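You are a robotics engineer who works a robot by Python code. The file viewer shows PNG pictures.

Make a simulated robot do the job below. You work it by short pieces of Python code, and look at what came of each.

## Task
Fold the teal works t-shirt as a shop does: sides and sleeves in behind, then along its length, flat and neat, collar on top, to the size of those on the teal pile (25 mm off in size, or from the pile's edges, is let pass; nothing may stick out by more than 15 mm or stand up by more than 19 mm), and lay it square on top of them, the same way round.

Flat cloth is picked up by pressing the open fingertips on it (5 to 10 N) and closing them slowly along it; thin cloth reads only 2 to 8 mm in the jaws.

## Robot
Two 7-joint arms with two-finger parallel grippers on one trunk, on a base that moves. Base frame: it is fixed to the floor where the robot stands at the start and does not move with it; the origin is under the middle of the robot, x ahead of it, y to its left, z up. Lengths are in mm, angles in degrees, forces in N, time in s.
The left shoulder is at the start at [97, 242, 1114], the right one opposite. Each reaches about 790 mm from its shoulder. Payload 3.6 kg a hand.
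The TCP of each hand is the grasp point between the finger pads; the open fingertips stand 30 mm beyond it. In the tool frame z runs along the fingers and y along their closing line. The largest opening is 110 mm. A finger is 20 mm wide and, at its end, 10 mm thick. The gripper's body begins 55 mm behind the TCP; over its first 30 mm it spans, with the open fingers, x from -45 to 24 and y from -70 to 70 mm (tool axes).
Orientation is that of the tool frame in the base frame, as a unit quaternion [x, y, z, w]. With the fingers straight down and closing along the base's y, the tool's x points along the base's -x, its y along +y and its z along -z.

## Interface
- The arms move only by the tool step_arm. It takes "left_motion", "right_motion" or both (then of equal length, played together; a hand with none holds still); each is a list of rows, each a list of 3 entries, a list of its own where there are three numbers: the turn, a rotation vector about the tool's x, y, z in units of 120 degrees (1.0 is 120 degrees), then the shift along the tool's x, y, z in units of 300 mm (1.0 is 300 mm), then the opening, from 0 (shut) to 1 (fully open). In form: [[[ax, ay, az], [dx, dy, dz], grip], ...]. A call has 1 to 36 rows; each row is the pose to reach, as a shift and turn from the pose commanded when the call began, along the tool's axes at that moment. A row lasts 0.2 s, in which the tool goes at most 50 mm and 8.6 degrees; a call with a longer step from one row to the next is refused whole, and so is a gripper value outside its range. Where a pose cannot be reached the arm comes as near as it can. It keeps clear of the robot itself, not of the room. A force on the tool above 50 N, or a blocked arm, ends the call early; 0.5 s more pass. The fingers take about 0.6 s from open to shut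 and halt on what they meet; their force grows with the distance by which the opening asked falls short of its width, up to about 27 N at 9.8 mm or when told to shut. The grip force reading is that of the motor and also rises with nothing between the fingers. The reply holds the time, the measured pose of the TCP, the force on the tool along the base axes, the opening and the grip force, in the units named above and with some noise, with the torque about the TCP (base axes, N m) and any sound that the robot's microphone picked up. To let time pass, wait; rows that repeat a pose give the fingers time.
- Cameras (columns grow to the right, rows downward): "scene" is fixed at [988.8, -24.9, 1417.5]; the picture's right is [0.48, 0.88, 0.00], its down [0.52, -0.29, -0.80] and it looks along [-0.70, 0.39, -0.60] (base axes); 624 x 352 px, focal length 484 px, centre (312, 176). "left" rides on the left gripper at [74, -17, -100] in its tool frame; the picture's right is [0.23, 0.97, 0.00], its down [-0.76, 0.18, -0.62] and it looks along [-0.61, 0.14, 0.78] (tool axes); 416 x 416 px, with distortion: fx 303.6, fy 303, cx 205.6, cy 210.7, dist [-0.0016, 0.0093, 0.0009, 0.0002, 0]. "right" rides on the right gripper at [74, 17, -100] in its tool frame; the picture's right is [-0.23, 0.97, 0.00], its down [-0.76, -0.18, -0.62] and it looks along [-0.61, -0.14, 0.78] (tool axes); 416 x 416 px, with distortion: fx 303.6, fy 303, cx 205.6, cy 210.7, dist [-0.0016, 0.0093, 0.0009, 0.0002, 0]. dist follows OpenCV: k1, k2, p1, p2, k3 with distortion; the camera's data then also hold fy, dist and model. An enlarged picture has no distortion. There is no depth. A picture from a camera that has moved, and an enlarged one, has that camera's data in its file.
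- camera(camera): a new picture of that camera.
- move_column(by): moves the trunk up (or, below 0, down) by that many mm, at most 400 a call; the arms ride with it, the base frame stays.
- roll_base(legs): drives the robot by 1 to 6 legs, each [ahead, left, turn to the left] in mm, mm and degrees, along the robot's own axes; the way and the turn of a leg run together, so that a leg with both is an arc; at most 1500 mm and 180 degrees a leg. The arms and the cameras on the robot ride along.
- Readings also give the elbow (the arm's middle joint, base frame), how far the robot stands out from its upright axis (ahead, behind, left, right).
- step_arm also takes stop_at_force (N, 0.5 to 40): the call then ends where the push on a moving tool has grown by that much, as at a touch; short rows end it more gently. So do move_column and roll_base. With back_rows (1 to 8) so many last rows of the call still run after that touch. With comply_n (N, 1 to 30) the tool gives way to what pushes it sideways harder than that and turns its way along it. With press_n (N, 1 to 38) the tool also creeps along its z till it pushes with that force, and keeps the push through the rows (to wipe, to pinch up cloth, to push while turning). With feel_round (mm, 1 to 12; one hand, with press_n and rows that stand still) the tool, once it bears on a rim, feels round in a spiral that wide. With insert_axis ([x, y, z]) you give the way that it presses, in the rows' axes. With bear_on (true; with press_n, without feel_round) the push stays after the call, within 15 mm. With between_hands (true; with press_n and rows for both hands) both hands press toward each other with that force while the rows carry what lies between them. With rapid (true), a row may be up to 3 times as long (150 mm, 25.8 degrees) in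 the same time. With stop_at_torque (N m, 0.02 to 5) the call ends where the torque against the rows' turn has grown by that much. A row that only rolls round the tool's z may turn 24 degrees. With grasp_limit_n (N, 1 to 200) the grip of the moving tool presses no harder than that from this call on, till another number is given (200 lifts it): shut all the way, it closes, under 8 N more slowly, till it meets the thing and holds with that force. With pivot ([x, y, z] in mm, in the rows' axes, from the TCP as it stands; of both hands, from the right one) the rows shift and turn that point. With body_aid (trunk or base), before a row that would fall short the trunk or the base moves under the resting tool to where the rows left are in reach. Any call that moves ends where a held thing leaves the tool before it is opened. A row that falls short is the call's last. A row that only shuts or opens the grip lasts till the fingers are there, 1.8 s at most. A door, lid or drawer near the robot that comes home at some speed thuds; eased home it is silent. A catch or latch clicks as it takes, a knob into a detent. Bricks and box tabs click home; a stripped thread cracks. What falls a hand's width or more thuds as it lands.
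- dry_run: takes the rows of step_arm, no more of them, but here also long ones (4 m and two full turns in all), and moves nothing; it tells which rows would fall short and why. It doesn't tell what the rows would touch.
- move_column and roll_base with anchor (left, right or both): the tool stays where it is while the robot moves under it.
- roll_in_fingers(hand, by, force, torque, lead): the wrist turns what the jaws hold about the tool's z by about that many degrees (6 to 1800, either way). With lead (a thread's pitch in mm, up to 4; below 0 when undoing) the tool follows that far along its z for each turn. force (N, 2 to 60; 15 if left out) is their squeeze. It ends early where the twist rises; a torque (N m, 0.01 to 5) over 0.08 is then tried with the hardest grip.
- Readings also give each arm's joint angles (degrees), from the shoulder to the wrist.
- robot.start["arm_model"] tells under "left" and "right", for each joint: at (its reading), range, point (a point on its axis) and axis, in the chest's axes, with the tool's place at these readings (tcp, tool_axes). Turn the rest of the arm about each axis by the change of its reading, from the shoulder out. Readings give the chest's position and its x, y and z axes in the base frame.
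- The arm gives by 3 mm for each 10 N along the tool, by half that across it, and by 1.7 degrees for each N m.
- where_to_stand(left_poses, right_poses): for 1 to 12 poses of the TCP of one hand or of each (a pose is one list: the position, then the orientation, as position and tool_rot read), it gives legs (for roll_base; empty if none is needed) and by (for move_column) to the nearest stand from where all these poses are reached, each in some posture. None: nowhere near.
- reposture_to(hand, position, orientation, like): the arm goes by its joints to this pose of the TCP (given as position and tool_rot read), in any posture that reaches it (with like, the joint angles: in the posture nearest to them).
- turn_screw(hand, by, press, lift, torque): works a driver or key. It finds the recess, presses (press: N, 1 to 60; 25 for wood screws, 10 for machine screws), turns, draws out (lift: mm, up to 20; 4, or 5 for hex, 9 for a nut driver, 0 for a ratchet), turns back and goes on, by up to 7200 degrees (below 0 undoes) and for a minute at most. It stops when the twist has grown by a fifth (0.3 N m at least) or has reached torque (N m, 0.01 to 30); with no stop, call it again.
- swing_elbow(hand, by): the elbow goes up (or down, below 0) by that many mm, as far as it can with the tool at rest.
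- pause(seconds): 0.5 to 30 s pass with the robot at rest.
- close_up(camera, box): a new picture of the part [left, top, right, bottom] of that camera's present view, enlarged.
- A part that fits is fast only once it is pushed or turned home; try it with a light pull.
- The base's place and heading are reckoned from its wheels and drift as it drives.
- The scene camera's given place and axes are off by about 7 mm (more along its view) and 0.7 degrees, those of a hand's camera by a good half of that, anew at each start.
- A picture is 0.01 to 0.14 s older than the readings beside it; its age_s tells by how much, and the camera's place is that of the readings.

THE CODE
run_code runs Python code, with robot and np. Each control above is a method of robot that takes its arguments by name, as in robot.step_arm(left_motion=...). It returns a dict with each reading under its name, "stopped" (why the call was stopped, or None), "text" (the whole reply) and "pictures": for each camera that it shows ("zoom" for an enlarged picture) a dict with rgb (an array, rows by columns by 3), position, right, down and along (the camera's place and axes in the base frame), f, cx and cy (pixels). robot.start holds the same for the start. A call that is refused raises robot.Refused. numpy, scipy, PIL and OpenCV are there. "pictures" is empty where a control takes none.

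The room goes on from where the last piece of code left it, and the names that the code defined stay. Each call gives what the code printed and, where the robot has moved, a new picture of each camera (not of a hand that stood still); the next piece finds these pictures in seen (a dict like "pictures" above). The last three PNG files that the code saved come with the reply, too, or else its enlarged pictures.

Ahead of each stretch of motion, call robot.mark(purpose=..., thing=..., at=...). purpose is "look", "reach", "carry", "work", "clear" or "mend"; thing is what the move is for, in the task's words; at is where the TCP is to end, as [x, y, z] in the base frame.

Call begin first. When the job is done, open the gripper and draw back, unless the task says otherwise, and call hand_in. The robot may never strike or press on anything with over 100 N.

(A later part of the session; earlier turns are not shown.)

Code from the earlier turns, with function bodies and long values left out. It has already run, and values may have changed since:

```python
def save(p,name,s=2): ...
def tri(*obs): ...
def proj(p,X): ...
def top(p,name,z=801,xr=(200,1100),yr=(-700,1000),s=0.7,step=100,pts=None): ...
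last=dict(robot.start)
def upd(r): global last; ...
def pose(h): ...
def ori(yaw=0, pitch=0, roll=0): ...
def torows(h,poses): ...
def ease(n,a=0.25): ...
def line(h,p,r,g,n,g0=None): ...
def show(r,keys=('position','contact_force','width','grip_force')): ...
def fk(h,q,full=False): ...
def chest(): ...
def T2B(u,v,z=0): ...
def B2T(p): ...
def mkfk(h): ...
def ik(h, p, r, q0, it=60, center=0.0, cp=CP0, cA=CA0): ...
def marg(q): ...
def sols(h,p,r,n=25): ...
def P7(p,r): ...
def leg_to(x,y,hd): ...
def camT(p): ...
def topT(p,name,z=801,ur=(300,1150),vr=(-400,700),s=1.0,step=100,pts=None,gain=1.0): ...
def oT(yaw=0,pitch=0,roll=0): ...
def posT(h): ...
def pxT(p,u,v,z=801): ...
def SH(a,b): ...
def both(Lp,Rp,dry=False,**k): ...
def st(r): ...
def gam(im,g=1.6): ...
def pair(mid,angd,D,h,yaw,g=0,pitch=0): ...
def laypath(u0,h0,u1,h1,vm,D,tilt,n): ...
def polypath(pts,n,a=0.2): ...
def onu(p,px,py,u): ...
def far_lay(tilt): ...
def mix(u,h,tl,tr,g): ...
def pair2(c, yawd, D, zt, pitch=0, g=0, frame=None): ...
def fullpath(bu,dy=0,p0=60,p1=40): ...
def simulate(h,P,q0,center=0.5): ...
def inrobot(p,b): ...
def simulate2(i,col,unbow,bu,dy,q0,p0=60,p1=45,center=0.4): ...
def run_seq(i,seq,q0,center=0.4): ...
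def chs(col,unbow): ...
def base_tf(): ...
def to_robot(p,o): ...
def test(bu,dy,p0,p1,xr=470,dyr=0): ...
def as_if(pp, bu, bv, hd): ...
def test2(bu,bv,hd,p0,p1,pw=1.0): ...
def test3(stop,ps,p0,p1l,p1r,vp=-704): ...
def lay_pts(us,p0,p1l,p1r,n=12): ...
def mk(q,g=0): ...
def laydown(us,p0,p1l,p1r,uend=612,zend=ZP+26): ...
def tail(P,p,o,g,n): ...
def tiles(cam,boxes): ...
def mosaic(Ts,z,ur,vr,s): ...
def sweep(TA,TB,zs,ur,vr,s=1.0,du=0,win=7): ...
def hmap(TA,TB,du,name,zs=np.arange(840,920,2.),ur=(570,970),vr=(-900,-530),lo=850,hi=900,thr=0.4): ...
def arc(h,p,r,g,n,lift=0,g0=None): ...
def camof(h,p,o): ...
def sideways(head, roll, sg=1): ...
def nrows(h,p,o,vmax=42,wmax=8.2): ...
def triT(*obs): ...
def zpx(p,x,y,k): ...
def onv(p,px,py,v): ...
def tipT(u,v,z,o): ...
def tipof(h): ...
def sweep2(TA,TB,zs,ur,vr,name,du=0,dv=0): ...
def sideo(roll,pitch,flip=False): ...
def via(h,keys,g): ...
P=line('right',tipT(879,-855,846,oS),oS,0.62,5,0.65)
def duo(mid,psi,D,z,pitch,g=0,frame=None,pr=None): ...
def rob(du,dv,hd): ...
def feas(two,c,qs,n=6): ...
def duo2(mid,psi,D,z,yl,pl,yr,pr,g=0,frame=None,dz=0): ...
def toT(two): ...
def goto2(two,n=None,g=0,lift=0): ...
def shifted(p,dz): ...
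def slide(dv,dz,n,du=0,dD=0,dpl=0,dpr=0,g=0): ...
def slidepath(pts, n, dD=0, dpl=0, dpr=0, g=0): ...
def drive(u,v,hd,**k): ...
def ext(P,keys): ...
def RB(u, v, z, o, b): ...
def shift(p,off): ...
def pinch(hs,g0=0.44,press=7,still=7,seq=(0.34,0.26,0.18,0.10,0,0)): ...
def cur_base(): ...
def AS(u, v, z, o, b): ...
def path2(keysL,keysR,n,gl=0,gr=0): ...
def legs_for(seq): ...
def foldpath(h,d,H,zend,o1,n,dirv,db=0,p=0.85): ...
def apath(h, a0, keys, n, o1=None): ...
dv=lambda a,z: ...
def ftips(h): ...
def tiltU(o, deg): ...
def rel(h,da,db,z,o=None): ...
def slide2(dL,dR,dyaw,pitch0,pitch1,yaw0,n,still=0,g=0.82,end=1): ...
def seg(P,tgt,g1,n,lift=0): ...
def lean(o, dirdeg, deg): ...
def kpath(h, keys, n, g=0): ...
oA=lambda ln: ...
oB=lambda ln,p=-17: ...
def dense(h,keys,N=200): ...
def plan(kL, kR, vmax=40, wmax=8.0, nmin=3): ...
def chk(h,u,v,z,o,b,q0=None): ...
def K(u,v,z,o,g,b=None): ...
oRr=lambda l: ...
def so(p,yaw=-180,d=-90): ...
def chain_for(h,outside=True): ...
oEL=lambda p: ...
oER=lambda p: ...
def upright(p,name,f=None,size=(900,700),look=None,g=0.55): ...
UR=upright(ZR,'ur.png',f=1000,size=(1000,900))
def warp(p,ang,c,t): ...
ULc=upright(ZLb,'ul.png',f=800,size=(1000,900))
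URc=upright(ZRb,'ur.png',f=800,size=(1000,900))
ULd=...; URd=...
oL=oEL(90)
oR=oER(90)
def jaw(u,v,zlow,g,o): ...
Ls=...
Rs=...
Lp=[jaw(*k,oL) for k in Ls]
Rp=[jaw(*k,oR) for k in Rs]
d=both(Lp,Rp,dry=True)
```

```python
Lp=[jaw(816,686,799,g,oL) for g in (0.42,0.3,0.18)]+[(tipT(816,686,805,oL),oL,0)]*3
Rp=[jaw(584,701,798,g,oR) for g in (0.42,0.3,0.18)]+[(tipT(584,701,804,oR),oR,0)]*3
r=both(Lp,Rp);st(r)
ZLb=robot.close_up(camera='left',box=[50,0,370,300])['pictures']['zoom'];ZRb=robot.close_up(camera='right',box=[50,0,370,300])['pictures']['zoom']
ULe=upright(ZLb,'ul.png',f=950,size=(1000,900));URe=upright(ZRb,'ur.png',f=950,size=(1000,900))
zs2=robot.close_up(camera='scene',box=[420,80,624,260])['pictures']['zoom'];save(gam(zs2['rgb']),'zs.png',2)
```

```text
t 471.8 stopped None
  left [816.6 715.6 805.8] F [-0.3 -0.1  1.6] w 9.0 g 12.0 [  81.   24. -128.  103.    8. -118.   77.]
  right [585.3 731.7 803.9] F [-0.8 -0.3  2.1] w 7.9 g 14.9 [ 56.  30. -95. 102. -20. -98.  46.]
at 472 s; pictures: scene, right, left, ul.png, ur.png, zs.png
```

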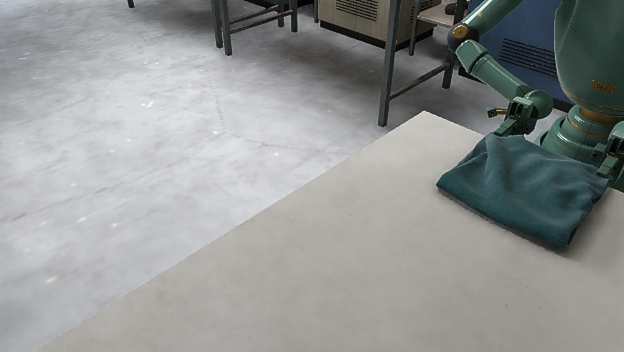

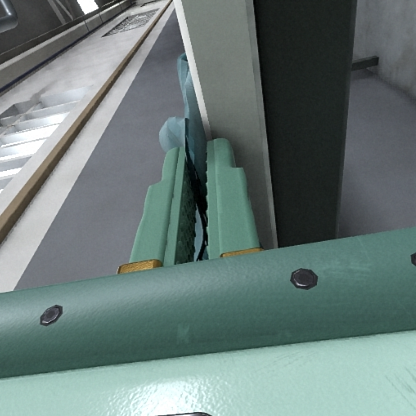

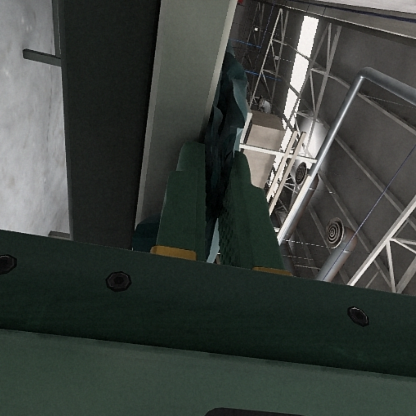

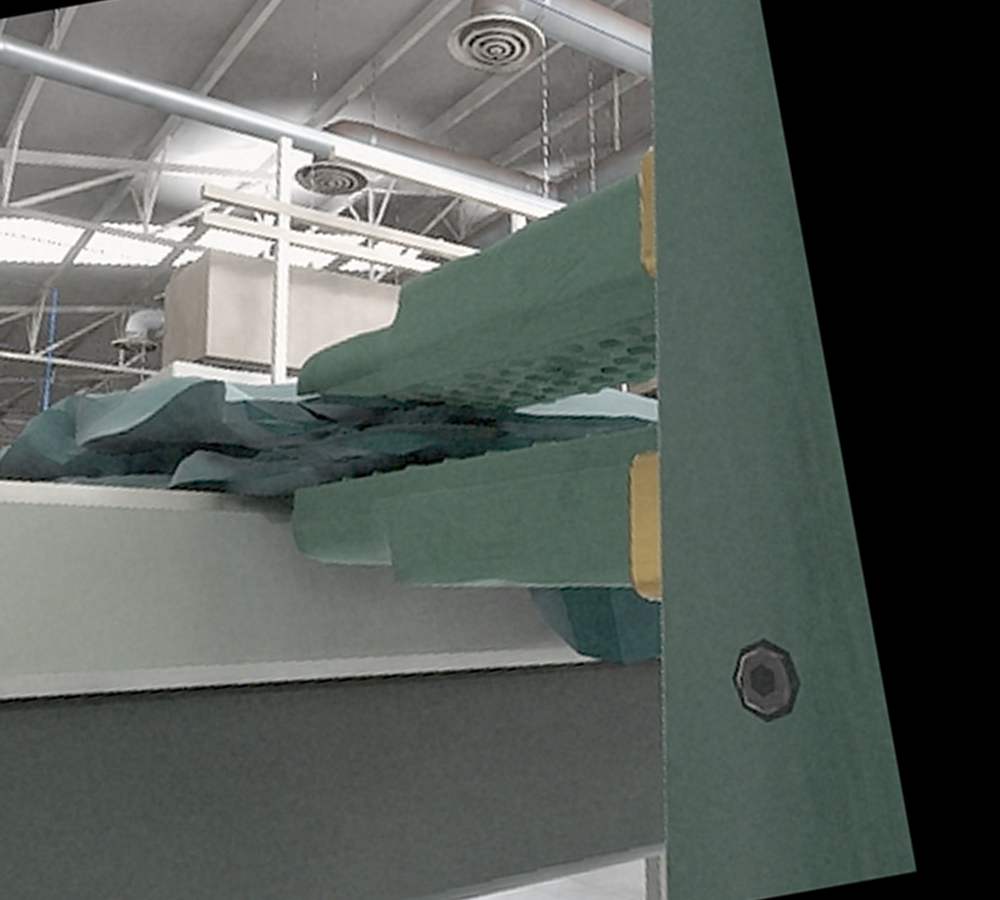

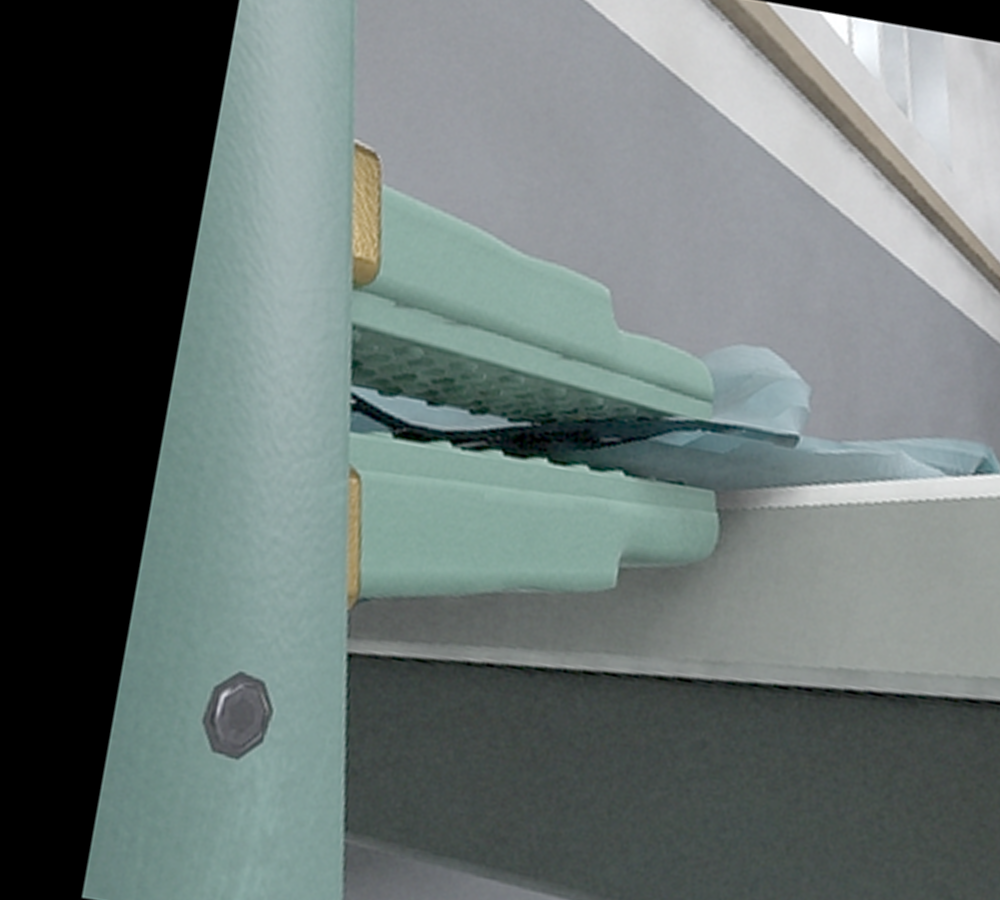

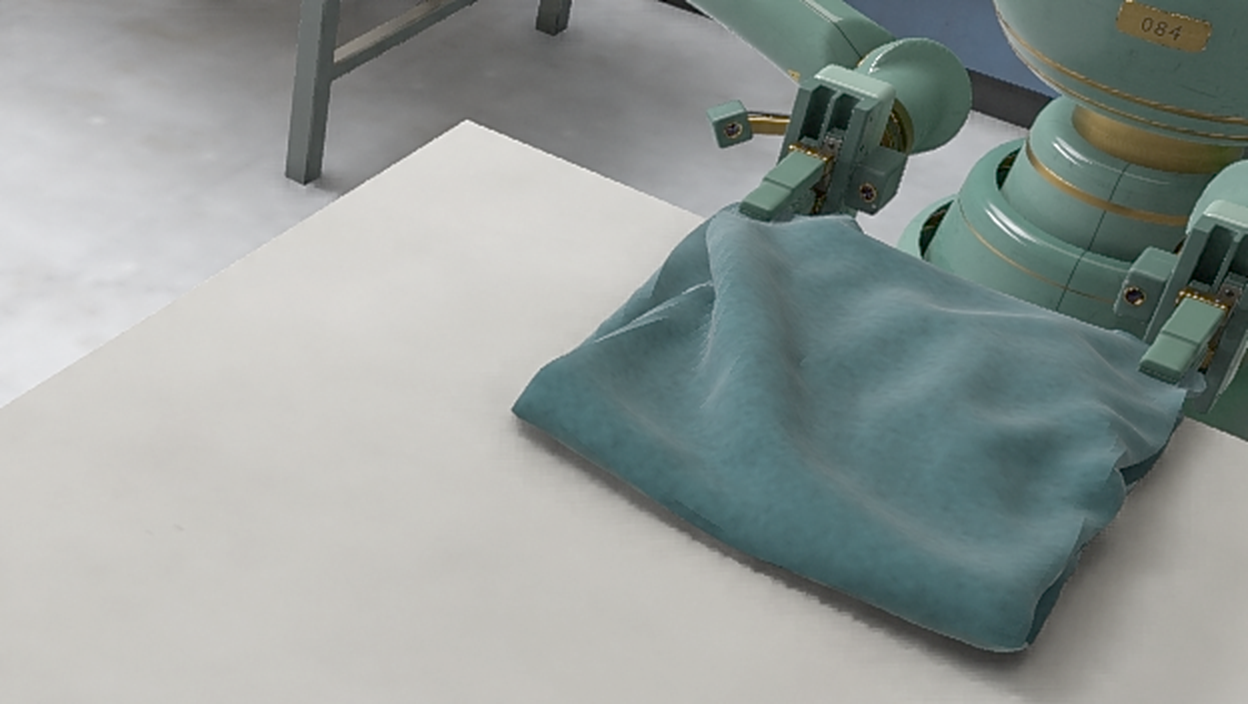

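```python
robot.mark(purpose='carry',thing='teal works t-shirt',at=[float(x) for x in T2B(900,-590,905)])
Lp,Rp=plan([(816,678,835,oEL(84),0)],[(584,693,834,oER(84),0)]);Lp+=[Lp[-1]]*2;Rp+=[Rp[-1]]*2
r=both(Lp,Rp);st(r)
Lp,Rp=plan([(815,635,925,oEL(64),0),(814,600,1040,oEL(42),0),(815,610,1125,oEL(30),0),(816,640,1165,oEL(27),0)],[(581,648,925,oER(64),0),(579,610,1040,oER(42),0),(580,619,1125,oER(30),0),(581,648,1165,oER(27),0)])
d=both(Lp,Rp,dry=True);print(len(Lp),d)
```

```text
t 473.3 stopped None
  left [817.2 707.2 837.4] F [-0.8  0.1 -0.3] w 8.6 g 12.5 [  89.   26. -127.  111.   16. -114.   72.]
  right [584.7 722.  836.3] F [-0.3 -0.1  0.1] w 7.9 g 14.9 [ 59.  32. -91. 110.  -9. -98.  38.]
12 every row is in reach
at 474 s; pictures: scene, right, left
```

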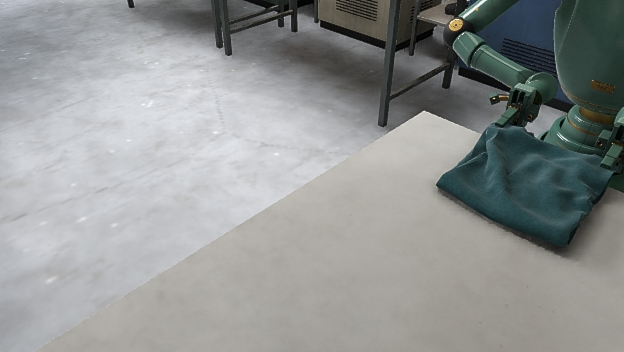

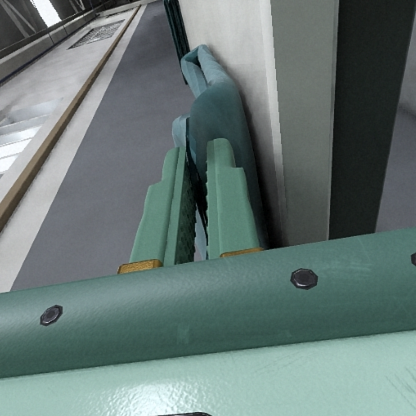

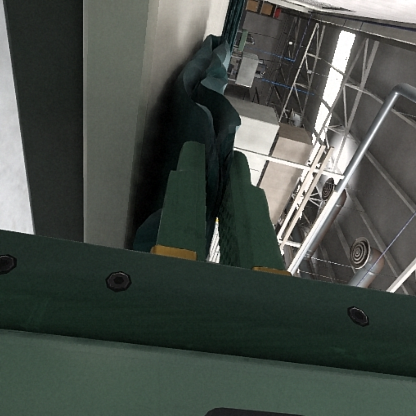

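```python
r=both(Lp,Rp);st(r)
zs2=robot.close_up(camera='scene',box=[420,0,624,200])['pictures']['zoom'];save(gam(zs2['rgb']),'zs.png',2)
PL=robot.camera(camera='left')['pictures']['left'];PR=robot.camera(camera='right')['pictures']['right']
save(np.hstack([gam(PL['rgb']),gam(PR['rgb'])]),'h.png',2)
```

```text
t 477.5 stopped None
  left [ 815.   652.2 1191.9] F [-0.9 -0.  -0.4] w 8.6 g 11.7 [ 143.   22. -107.   76.  135.  -99.   -9.]
  right [ 580.9  659.5 1191. ] F [ 0.2 -0.5 -0.6] w 7.6 g 14.6 [ 118.   17.  -65.   75.  124. -137.   14.]
at 478 s; pictures: scene, right, left, zs.png, h.png
```

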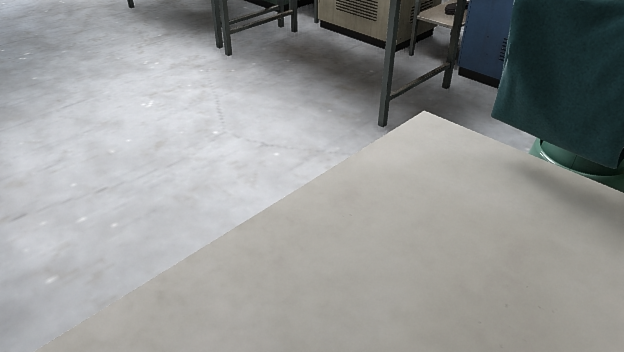

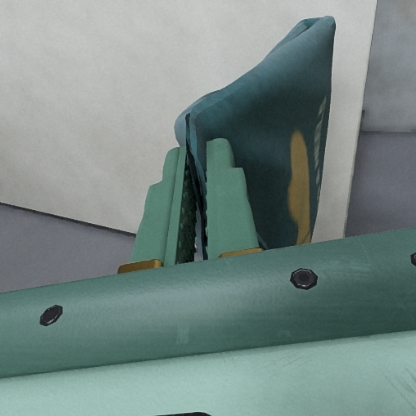

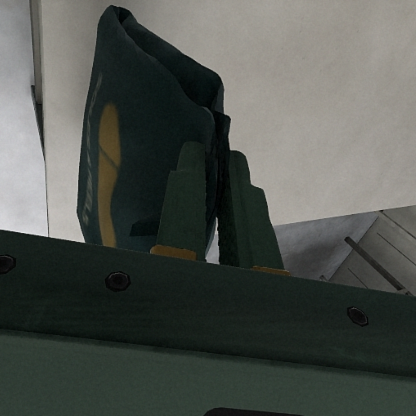

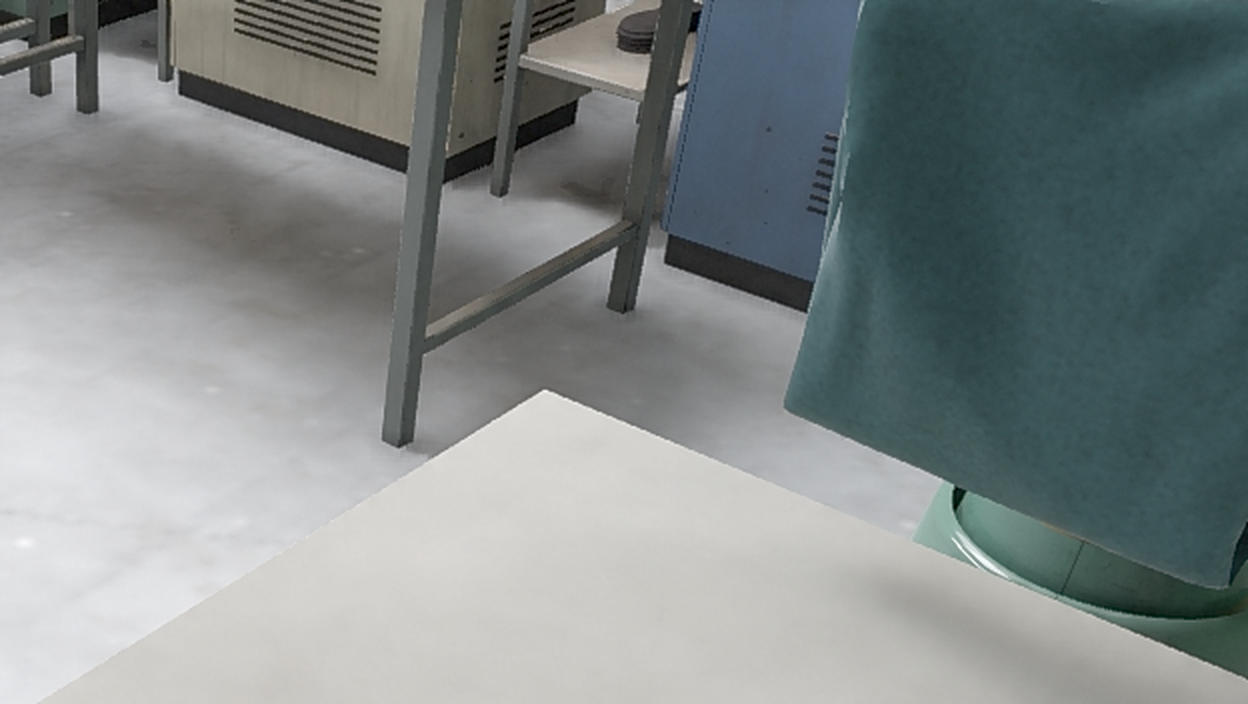

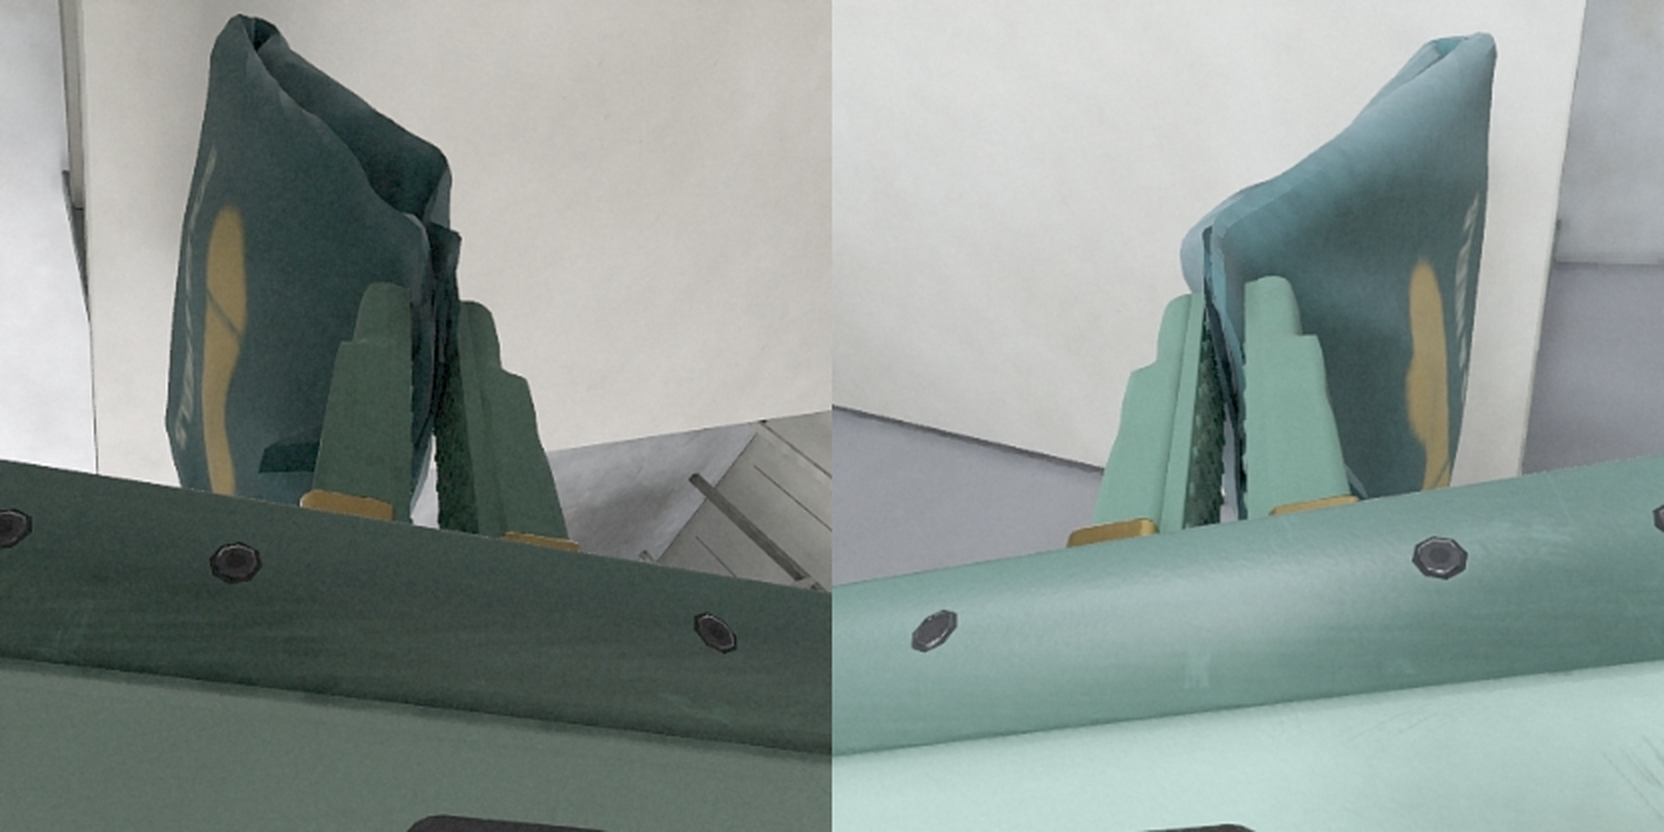

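```python
import inspect
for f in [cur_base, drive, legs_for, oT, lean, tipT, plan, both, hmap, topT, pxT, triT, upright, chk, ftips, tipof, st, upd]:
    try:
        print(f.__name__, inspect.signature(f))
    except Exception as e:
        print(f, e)
st()
print(cur_base())
print({k:v for k,v in last.items() if k not in ('pictures','text')})
P={k:robot.camera(camera=k)['pictures'][k] for k in ('scene','left','right')}
save(P['scene']['rgb'],'s.png',2); save(P['left']['rgb'],'l.png',2); save(P['right']['rgb'],'r.png',2)
```

```text
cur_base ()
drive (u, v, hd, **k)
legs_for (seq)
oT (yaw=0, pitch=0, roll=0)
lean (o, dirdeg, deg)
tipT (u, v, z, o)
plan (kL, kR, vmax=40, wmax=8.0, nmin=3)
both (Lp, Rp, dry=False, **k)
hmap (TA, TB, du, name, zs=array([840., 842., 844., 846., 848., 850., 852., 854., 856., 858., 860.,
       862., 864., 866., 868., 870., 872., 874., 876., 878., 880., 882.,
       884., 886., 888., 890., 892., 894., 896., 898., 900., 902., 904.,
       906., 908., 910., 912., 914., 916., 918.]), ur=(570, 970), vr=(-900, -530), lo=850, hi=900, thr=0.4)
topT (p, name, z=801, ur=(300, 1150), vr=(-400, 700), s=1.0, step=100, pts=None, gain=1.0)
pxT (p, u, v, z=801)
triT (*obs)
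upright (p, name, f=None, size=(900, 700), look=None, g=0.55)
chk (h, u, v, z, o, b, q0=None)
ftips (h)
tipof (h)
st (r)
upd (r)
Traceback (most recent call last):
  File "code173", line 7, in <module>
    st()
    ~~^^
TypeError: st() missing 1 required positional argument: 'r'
at 478 s; pictures: none, as the robot has not moved
```

```python
print(cur_base())
print({k:v for k,v in last.items() if k not in ('pictures','text')})
P={k:robot.camera(camera=k)['pictures'][k] for k in ('scene','left','right')}
save(P['scene']['rgb'],'s.png',2); save(P['left']['rgb'],'l.png',2); save(P['right']['rgb'],'r.png',2)
import dis
print(legs_for([(330,1200,-90),(85,965,-47),(50,680,0)]))
```

```text
(np.float64(710.3556812783831), np.float64(1270.019187286367), -92.0)
{'stopped': None, 't': 477.5, 'left_position': [602.2, 852.6, 1191.9], 'left_tool_rot': [0.966, 0.119, 0.032, 0.23], 'left_contact_force': [-0.9, -0.3, -0.4], 'left_moment': [0.04, -0.08, 0.06], 'left_width': 8.6, 'left_grip_force': 11.7, 'left_joint angles': [142.8, 21.5, -106.7, 75.8, 135.2, -98.8, -8.6], 'left_elbow': [732.1, 1174.9, 1300.9], 'right_position': [375.2, 794.7, 1191.0], 'right_tool_rot': [-0.12, 0.965, -0.232, 0.028], 'right_contact_force': [0.3, -0.4, -0.6], 'right_moment': [0.02, 0.01, 0.02], 'right_width': 7.6, 'right_grip_force': 14.6, 'right_joint angles': [117.7, 17.4, -64.7, 74.6, 124.3, -137.1, 13.7], 'right_elbow': [125.9, 963.1, 1205.1], 'trunk travel left (down, up)': [-230.0, 533.0], 'robot x, y, heading': [330.3, 1417.2, -75.9], 'stands out': [640.0, 320.0, 410.0, 390.0], 'chest position': [349.6, 1339.5, 1117.0], 'chest axes': [[0.2398, -0.946, -0.2181], [0.9694, 0.2456, 0.0003], [0.0533, -0.2115, 0.9759]], 'arm_model': {'left': {'at': [32.51, 136.49, -16.35, 113.58, 164.05, -98.12, 34.86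], 'range': [[-66.0, 170.0], [-23.0, 147.0], [-147.0, 147.0], [2.0, 144.0], [-164.0, 164.0], [-164.0, 164.0], [-172.0, 172.0]], 'point': [[19.4, 173.4, 0.2], [19.4, 241.5, 0.2], [-17.1, 305.9, 57.5], [-75.6, 462.2, 201.3], [16.1, 474.8, 229.0], [210.6, 457.5, 244.4], [222.8, 457.1, 190.8]], 'axis': [[0.0, -1.0, -0.0002], [0.8431, -0.0001, 0.5378], [0.39, -0.6884, -0.6116], [0.1179, 0.696, -0.7083], [-0.993, 0.0884, -0.0785], [-0.5967, -0.7048, 0.3835], [-0.2216, 0.0086, 0.9751]], 'slides': [False, False, False, False, False, False, False], 'tcp': [252.7, 455.9, 59.1], 'tool_axes': [[-0.9751, 0.0028, -0.2216], [0.0047, 1.0, -0.0077], [0.2216, -0.0086, -0.9751]]}, 'right': {'at': [131.25, 0.71, -74.08, 107.9, -97.24, 117.39, -106.38], 'range': [[-66.0, 170.0], [-23.0, 147.0], [-147.0, 147.0], [2.0, 144.0], [-164.0, 164.0], [-164.0, 164.0], [-172.0, 172.0]], 'point': [[19.5, -173.9, 0.1], [19.5, -242.0, 0.1], [89.8, -243.1, 61.9], [248.9, -217.8, 212.2], [231.9, -124.9, 232.5], [154.6, 55.1, 232.7], [166.8, 54.7, 179.1]], 'axis': [[0.0, -1.0, -0.0002], [0.6596, 0.0002, -0.7516], [0.7515, -0.0126, 0.6596], [-0.6369, -0.2744, 0.7205], [-0.3947, 0.9188, 0.0011], [-0.6968, 0.2459, -0.6738], [0.2226, -0.0063, -0.9749]], 'slides': [False, False, False, False, False, False, False], 'tcp': [196.9, 53.9, 47.5], 'tool_axes': [[-0.9749, 0.0059, -0.2227], [0.0071, 1.0, -0.0049], [0.2226, -0.0063, -0.9749]]}}, "right joints allow a turn about the tool's z of": [200.0, -200.0], "left joints allow a turn about the tool's z of": [200.0, -200.0], 'left_mean force': [-0.8, -0.01, -0.07], 'right_mean force': [-0.43, -0.23, 0.17], 'right hand out of reach, approached as far as the arm can': 'row 1'}
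[[76.65053642089882, -379.09499414759034, 2.0], [131.92976091926596, -321.5739090556367, 43.00000000000001], [83.87842081458817, -283.1918092048999, 47.0]]
at 478 s; pictures: s.png, l.png, r.png
```

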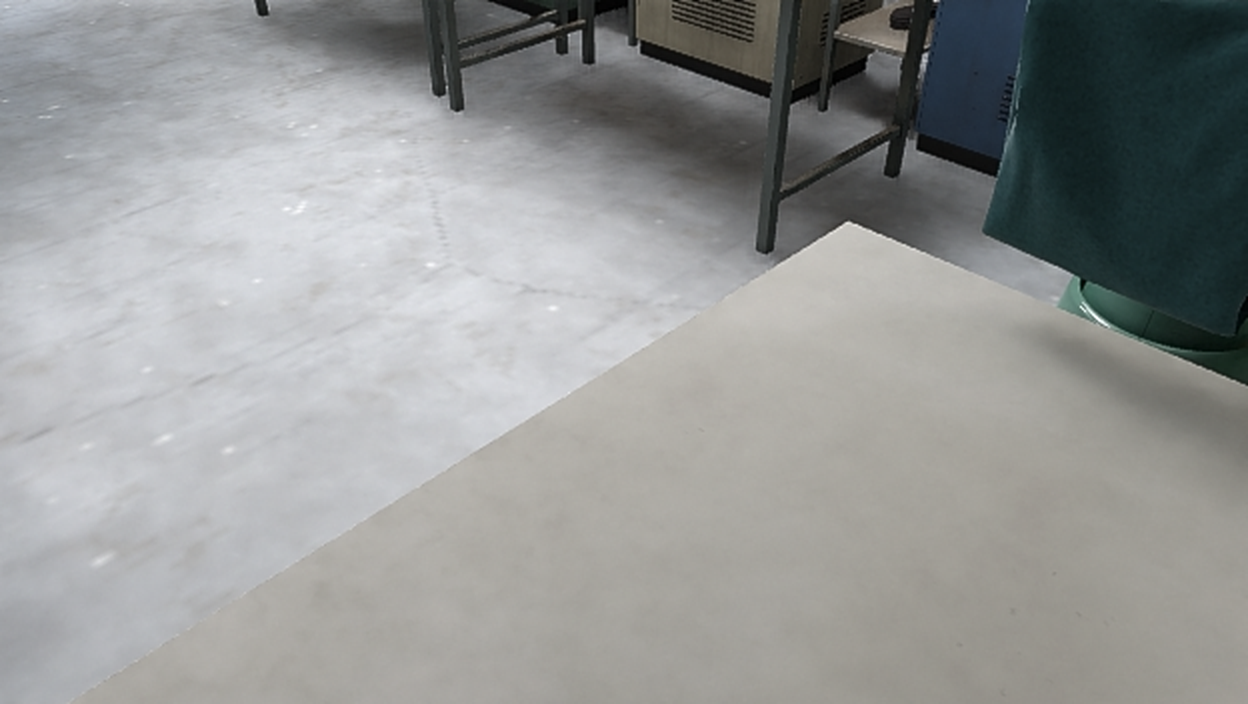

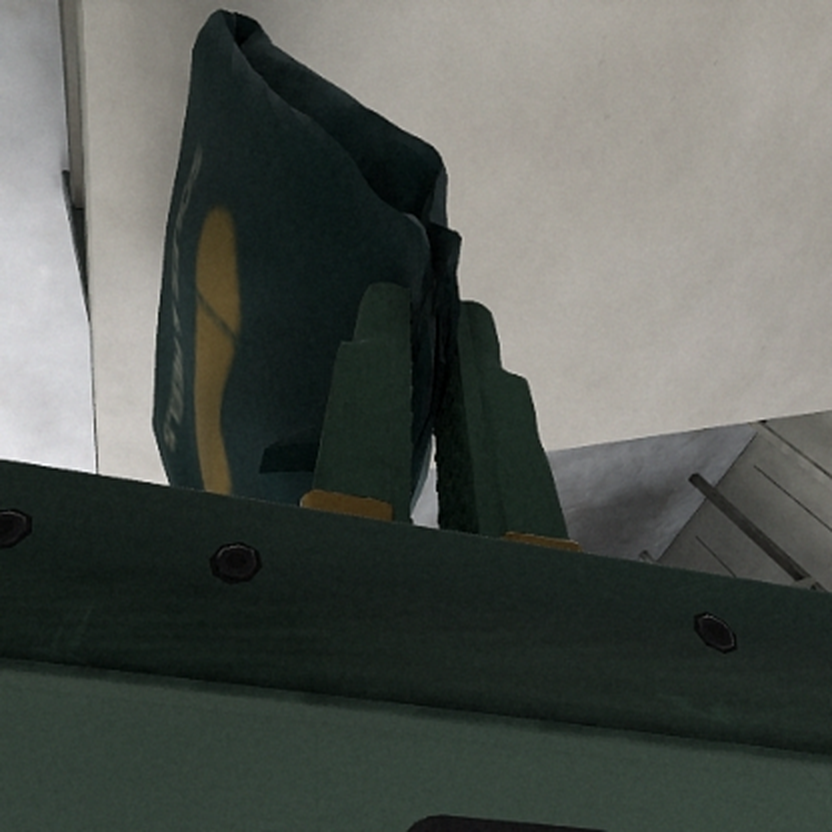

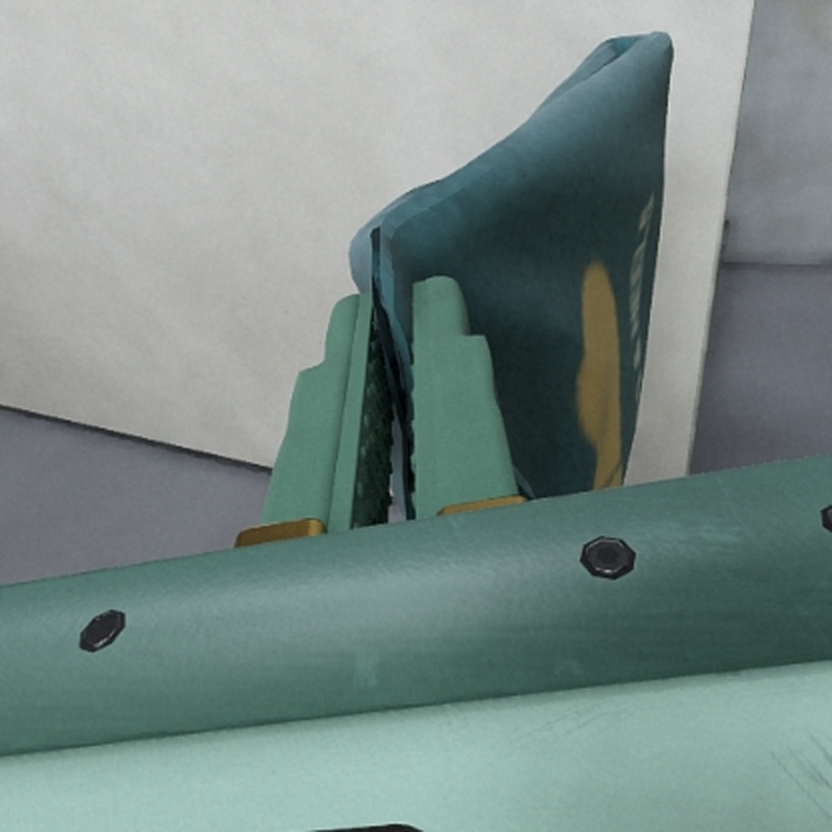

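```python
import types
g=globals()
for k,v in list(g.items()):
    if k.startswith('_') or isinstance(v,(types.FunctionType,types.ModuleType)): continue
    if isinstance(v,dict) and 'robot x, y, heading' in v:
        x,y,h=v['robot x, y, heading']; print('state',k,v.get('t'),np.round(B2T([x,y,0])),round(h-16.1,1),v.get('stands out'))
    elif isinstance(v,(tuple,list)) and len(v)<=4 and all(isinstance(a,(int,float,np.floating)) for a in v):
        print(k,v)
print([k for k,v in g.items() if isinstance(v,dict) and ('rgb' in v or 'left' in v and isinstance(v['left'],dict) and 'rgb' in v['left'])])
import os
print(sorted(os.listdir('.'))[:400])
print(robot.start.get('stands out'))
```

```text
state last 477.5 [ 710. 1270.    0.] -92.0 [640.0, 320.0, 410.0, 390.0]
state r 477.5 [ 710. 1270.    0.] -92.0 [640.0, 320.0, 410.0, 390.0]
yaws (90, -90)
lg [-405.1024535764573, 915.3622269512724, -39.5]
Z3 [0, 0, 0]
a (1103, 460)
b (60, 366)
C (585, 120)
ur (550, 1000)
vr_ (-890, -770)
best (np.float32(0.29990825), -4)
p_ (647, 197)
bH (120, 470, 52)
bF (150, 310, -4)
sx [0.023333333333333334, 0, 0]
bN (45, 325, -3.2)
bC (102, 112, 25)
bE (705, 1220, -90)
bP (165, -703, 0)
px_ (1061, 252)
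P3 (733.9, 646.2, 909.8)
['seen', 'P0', 'Rr', 'LK1', 'Z1', 'P', 'zs', 'zl', 'v', 'V2', 'cl', 'cr', 'ZL', 'ZR', 'V3', 'V4', 'Sc', 'V5', 'Zs', 'V6', 'V7', 'V8', 'V9', 'V10', 'Z2', 'V11', 'Z3l', 'V12', 'V13', 'V14', 'V15', 'zr', 'prev', 'z16', 'Zc', 'z1', 'z2', 'z3', 'PL', 'PR', 'PS', 'ZL1', 's2', 's1', 'PL2', 'PR2', 'ZL2', 'zt', 'PR3', 'ZL3', 'ZR3', 'PLa', 'PRa', 's3', 'UL', 'UR', 'SW', 'ZLb', 'ZRb', 'ULb', 'URb', 'zs2', 'PLb', 'PRb', 'ULc', 'URc', 'ULd', 'URd', 'pa', 'pb', 'ULe', 'URe']
['.link', '.mark', '.new', '.shown', 'a.png', 'b.png', 'c.png', 'cur_left.png', 'cur_right.png', 'cur_scene.png', 'h.png', 'l.png', 'left0.png', 'now.json', 'pics', 'pl.png', 'pr.png', 'printed.txt', 'r.png', 'right0.png', 's.png', 'scene0.png', 'top.png', 'ul.png', 'ur.png', 'z.png', 'z1.png', 'z2.png', 'z3.png', 'zl.png', 'zr.png', 'zs.png', 'zt.png']
[440.0, 270.0, 540.0, 300.0]
at 478 s; pictures: none, as the robot has not moved
```

```python
def relb(ah,lf,b=None):
    b=b or cur_base(); c,s=np.cos(np.radians(b[2])),np.sin(np.radians(b[2]))
    return b[0]+ah*c-lf*s, b[1]+ah*s+lf*c
print(tipof('left'),tipof('right'))
for ah,z,p in [(430,1180,15),(430,1180,10),(450,1180,15)]:
    kL=[(*relb(ah,117.5),z,oEL(p),0)]; kR=[(*relb(ah,-117.5),z,oER(p),0)]
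    Lp,Rp=plan(kL,kR,vmax=25)
    print(ah,z,p,len(Lp))
    r_=both(Lp,Rp,dry=True)
    print(r_ if isinstance(r_,str) else (r_ or {}).get('text'))
print(Lp[0],Lp[-1])
```

```text
[ 814.7  638.6 1165.1] [ 580.4  645.9 1164.3]
430 1180 15 10
every row is in reach
430 1180 10 10
left hand would fall short: row 9, 10 (row 9: joint 5 at its end (1 is at the shoulder); short by 5.0 mm and 1.0 degrees; another posture of the arm reaches the last pose; with body_aid the robot looks for a place from which the rows are in reach)
right hand would fall short: row 9, 10 (row 9: joint 5 at its end (1 is at the shoulder); short by 9.0 mm and 1.0 degrees; another posture of the arm reaches the last pose; with body_aid the robot looks for a place from which the rows are in reach)
450 1180 15 9
every row is in reach
(array([ 599.10653275,  862.72523759, 1192.98505038]), Rotation.from_matrix(array([[ 0.96969188,  0.21649091,  0.11326671],
                            [ 0.24424066, -0.87149189, -0.42526272],
                            [ 0.00664551,  0.44003814, -0.89795449]])), 0.0) (array([ 551.99515096, 1016.91299747, 1208.97777479]), Rotation.from_matrix(array([[ 9.69872015e-01,  2.35314032e-01,  6.30522047e-02],
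                            [ 2.43615012e-01, -9.36824428e-01, -2.51021349e-01],
                            [ 2.08166817e-17,  2.58819045e-01, -9.65925826e-01]])), 0.0)
at 478 s; pictures: scene
```

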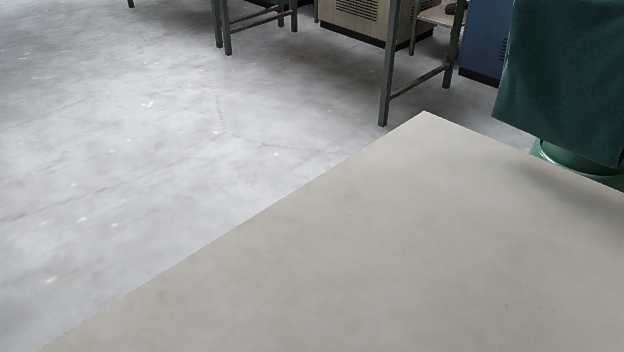

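```python
def keysrel(seq,half=117.5,off=0):
    kL=[(*relb(ah,half+off),z,oEL(p),g_) for ah,z,p,g_ in seq]; kR=[(*relb(ah,-half+off),z,oER(p),g_) for ah,z,p,g_ in seq]
    return kL,kR
for name,seq in {'A':[(435,1180,17,0),(450,1130,17,0),(560,1030,17,0),(660,930,20,0),(725,880,24,0),(780,880,33,0)],
                 'B':[(435,1180,17,0),(450,1130,15,0),(560,1030,12,0),(660,930,12,0),(725,880,18,0),(780,880,30,0)],
                 'C':[(435,1180,17,0),(450,1130,15,0),(560,1030,12,0),(660,930,10,0),(725,880,14,0),(780,880,26,0)]}.items():
    kL,kR=keysrel(seq)
    Lp,Rp=plan(kL,kR,vmax=40,nmin=1)
    print(name,len(Lp)); both(Lp,Rp,dry=True)
```

```text
A 19
B 19
C 19
at 478 s; pictures: scene
```

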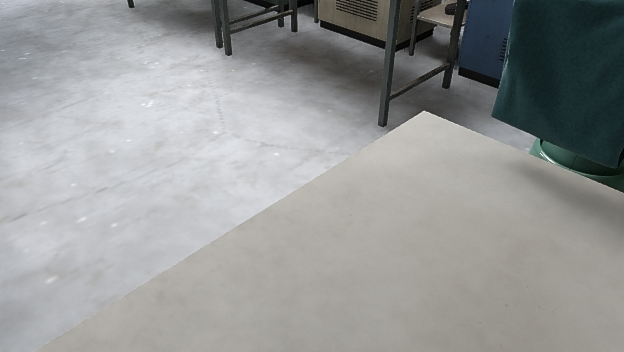

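```python
def dr(Lp,Rp):
    r_=both(Lp,Rp,dry=True)
    print(r_ if isinstance(r_,str) else (r_ or {}).get('text'))
for name,seq in {'A':[(435,1180,17,0),(450,1130,17,0),(560,1030,17,0),(660,930,20,0),(725,880,24,0),(780,880,33,0)],
                 'B':[(435,1180,17,0),(450,1130,15,0),(560,1030,12,0),(660,930,12,0),(725,880,18,0),(780,880,30,0)],
                 'C':[(435,1180,17,0),(450,1130,15,0),(560,1030,12,0),(660,930,10,0),(725,880,14,0),(780,880,26,0)]}.items():
    kL,kR=keysrel(seq)
    Lp,Rp=plan(kL,kR,vmax=40,nmin=1)
    print(name,len(Lp)); dr(Lp,Rp)
```

```text
A 19
every row is in reach
B 19
every row is in reach
C 19
every row is in reach
at 478 s; pictures: scene
```

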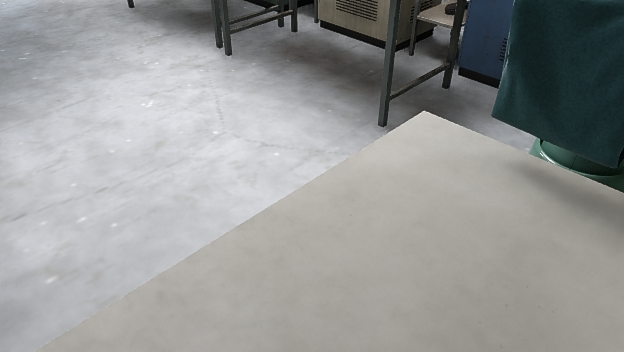

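```python
robot.mark(purpose='carry',thing='folded teal works t-shirt',at=[float(x) for x in np.round(T2B(592,-586,1210))])
kL,kR=keysrel([(435,1180,17,0)])
Lp,Rp=plan(kL,kR,vmax=25)
dr(Lp,Rp)
r=both(Lp,Rp)
print(last['stopped'],last['left_width'],last['right_width'],last['left_grip_force'],last['right_grip_force'],last['stands out'])
print(tipof('left'),tipof('right'),last['left_joint angles'],last['right_joint angles'])
```

```text
every row is in reach
None 8.6 7.6 11.6 14.1 [460.0, 320.0, 450.0, 450.0]
[ 813.2  832.  1179.5] [ 577.8  840.2 1180.7] [154.7, 32.4, -98.0, 106.6, 158.2, -112.9, 19.9] [139.9, 32.1, -79.8, 105.8, 162.1, -132.3, 36.9]
at 481 s; pictures: scene, right, left
```

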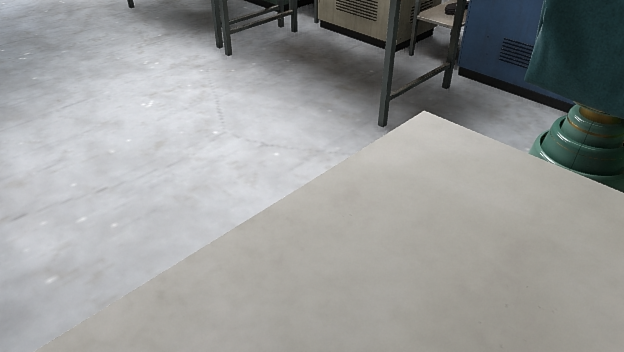

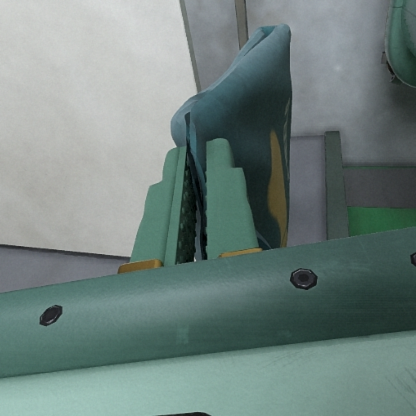

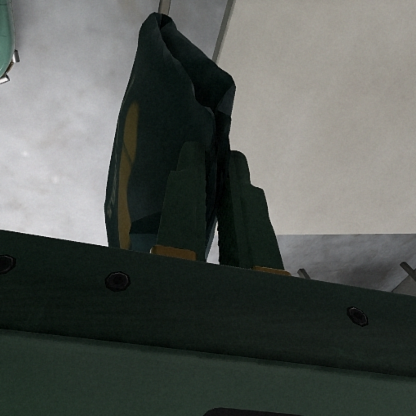

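```python
def torel(p,b=None):
    b=b or cur_base(); c,s=np.cos(np.radians(b[2])),np.sin(np.radians(b[2]))
    d=np.array(p[:2])-np.array(b[:2]); return np.round([d[0]*c+d[1]*s,-d[0]*s+d[1]*c])
PLx,PRx=seen['left'],seen['right']
save(PLx['rgb'][:140,:100],'a.png',5); save(PRx['rgb'][:140,316:],'b.png',5)
for z in (50,150,250):
    print(z,'L',[torel(pxT(PLx,x,y,z)) for x,y in [(6,0),(13,35),(18,55),(8,78),(0,84)]],'R',[torel(pxT(PRx,x,y,z)) for x,y in [(391,0),(387,30),(383,55),(392,78),(415,88)]])
```

```text
50 L [array([165., -24.]), array([ 170., -118.]), array([ 176., -177.]), array([ 136., -259.]), array([ 108., -284.])] R [array([187.,  16.]), array([187.,  98.]), array([189., 173.]), array([152., 255.]), array([ 76., 301.])]
150 L [array([183.,  -6.]), array([187., -93.]), array([ 192., -148.]), array([ 155., -223.]), array([ 130., -246.])] R [array([202.,  -1.]), array([202.,  75.]), array([205., 144.]), array([170., 220.]), array([100., 261.])]
250 L [array([200.,  11.]), array([204., -69.]), array([ 209., -118.]), array([ 175., -187.]), array([ 152., -208.])] R [array([218., -17.]), array([218.,  51.]), array([220., 115.]), array([189., 184.]), array([125., 222.])]
at 481 s; pictures: a.png, b.png
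```

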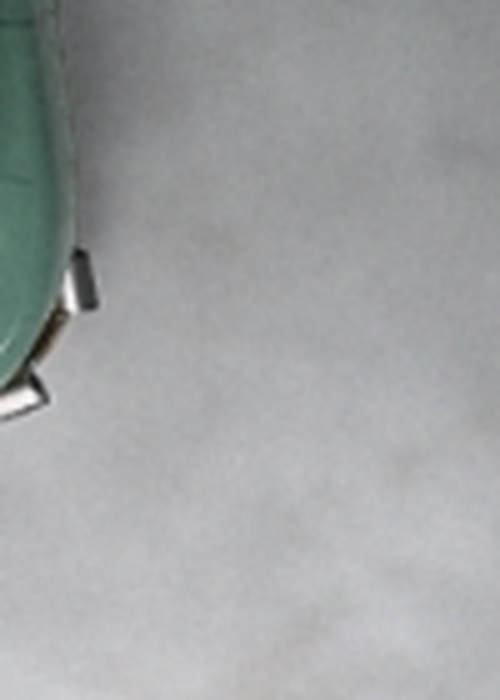

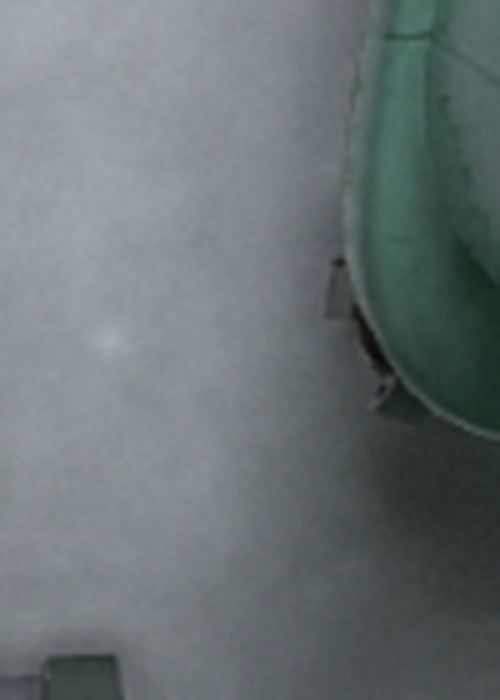

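```python
L=legs_for([(375,1214,-94),(113,998,-51),(50,717,-4),(5,250,-3)])
print(L)
r=robot.roll_base(legs=L); upd(r)
print(r['text'][:300]); print(cur_base(), last['left_width'],last['right_width'])
```

```text
[[73.49730656813776, -331.98112451997116, -2.0], [130.2533075521912, -322.3379144537975, 43.00000000000001], [75.9821805375479, -286.3000958210494, 47.0], [-16.40660620449835, -468.88208635489184, 1.0]]
t: 491.1
left_position: [330.4, 446.0, 1208.2]
left_tool_rot: [0.607, 0.78, 0.117, 0.092]
left_contact_force: [-0.1, -0.6, -0.4]
left_moment: [0.08, 0.01, 0.0]
left_width: 8.3
left_grip_force: 10.7
left_joint angles: [154.6, 32.3, -98.1, 106.4, 158.3, -112.9, 19.7]
left_elbow: [117.1, 667.0, 1331.8]
(np.float64(14.643976070858415), np.float64(234.64186319758912), -2.0000000000000018) 8.3 7.2
at 491 s; pictures: scene, right, left
```

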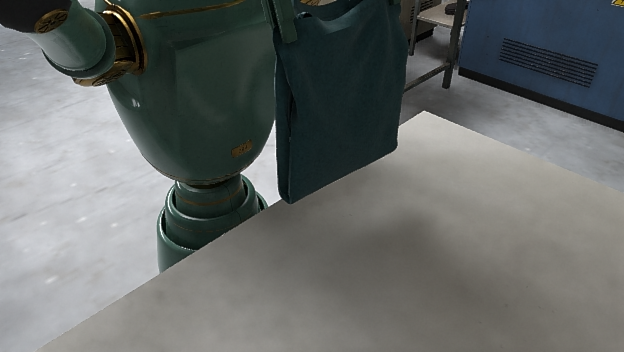

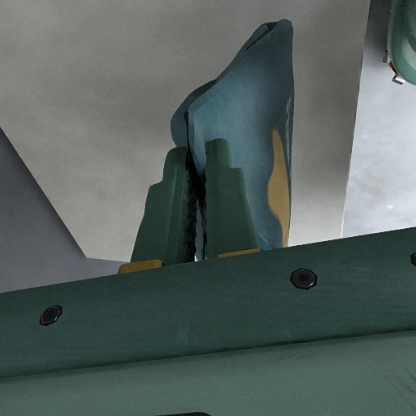

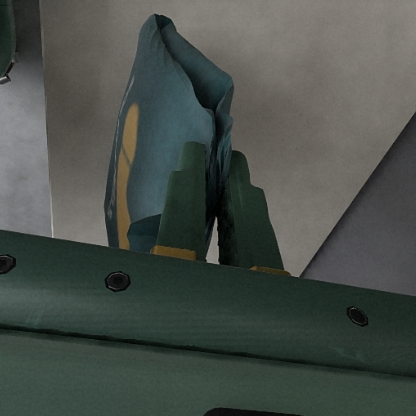

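```python
PLx,PRx,PSx=seen['left'],seen['right'],seen['scene']
def edgepts(p,rows,x0,x1,sign):
    g=p['rgb'].astype(float).mean(2); out=[]
    for y in rows:
        s=g[y-1:y+2,x0:x1].mean(0); d=np.diff(s)*sign; i=int(np.argmax(d)); out.append((x0+i+1.0,y,d[i]))
    return out
EL=edgepts(PLx,[60,90,120,150,180,210,228],30,70,-1)
ER=edgepts(PRx,[100,130,160,190,220],330,375,1)
for x,y,d in EL: print('L',x,y,round(d),np.round(pxT(PLx,x,y,802)))
for x,y,d in ER: print('R',x,y,round(d),np.round(pxT(PRx,x,y,802)))
print('R far-left corner',np.round(pxT(PRx,86,258,802)),'R far edge',np.round(pxT(PRx,0,126,802)),'L far edge',np.round(pxT(PLx,415,114,802)),np.round(pxT(PLx,300,276,802)))
print(last['left_grip_force'],last['right_grip_force'])
zs1=robot.close_up(camera='scene',box=[230,0,450,220])['pictures']['zoom']
save(gam(zs1['rgb'],0.55) if True else zs1['rgb'],'z.png',1.5)
```

```text
L 45.0 60 7 [342. 264. 802.]
L 44.0 90 22 [335. 222. 802.]
L 46.0 120 47 [332. 176. 802.]
L 48.0 150 29 [329. 122. 802.]
L 49.0 180 23 [324.  62. 802.]
L 52.0 210 32 [321.  -9. 802.]
L 53.0 228 47 [318. -56. 802.]
R 358.0 100 81 [346. 235. 802.]
R 354.0 130 50 [350. 284. 802.]
R 351.0 160 44 [353. 340. 802.]
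R 346.0 190 32 [360. 405. 802.]
R 342.0 220 22 [366. 481. 802.]
R far-left corner [1142.  647.  802.] R far edge [1103.  177.  802.] L far edge [1094.  241.  802.] [1052. -346.  802.]
10.7 12.9
at 494 s; pictures: z.png
```

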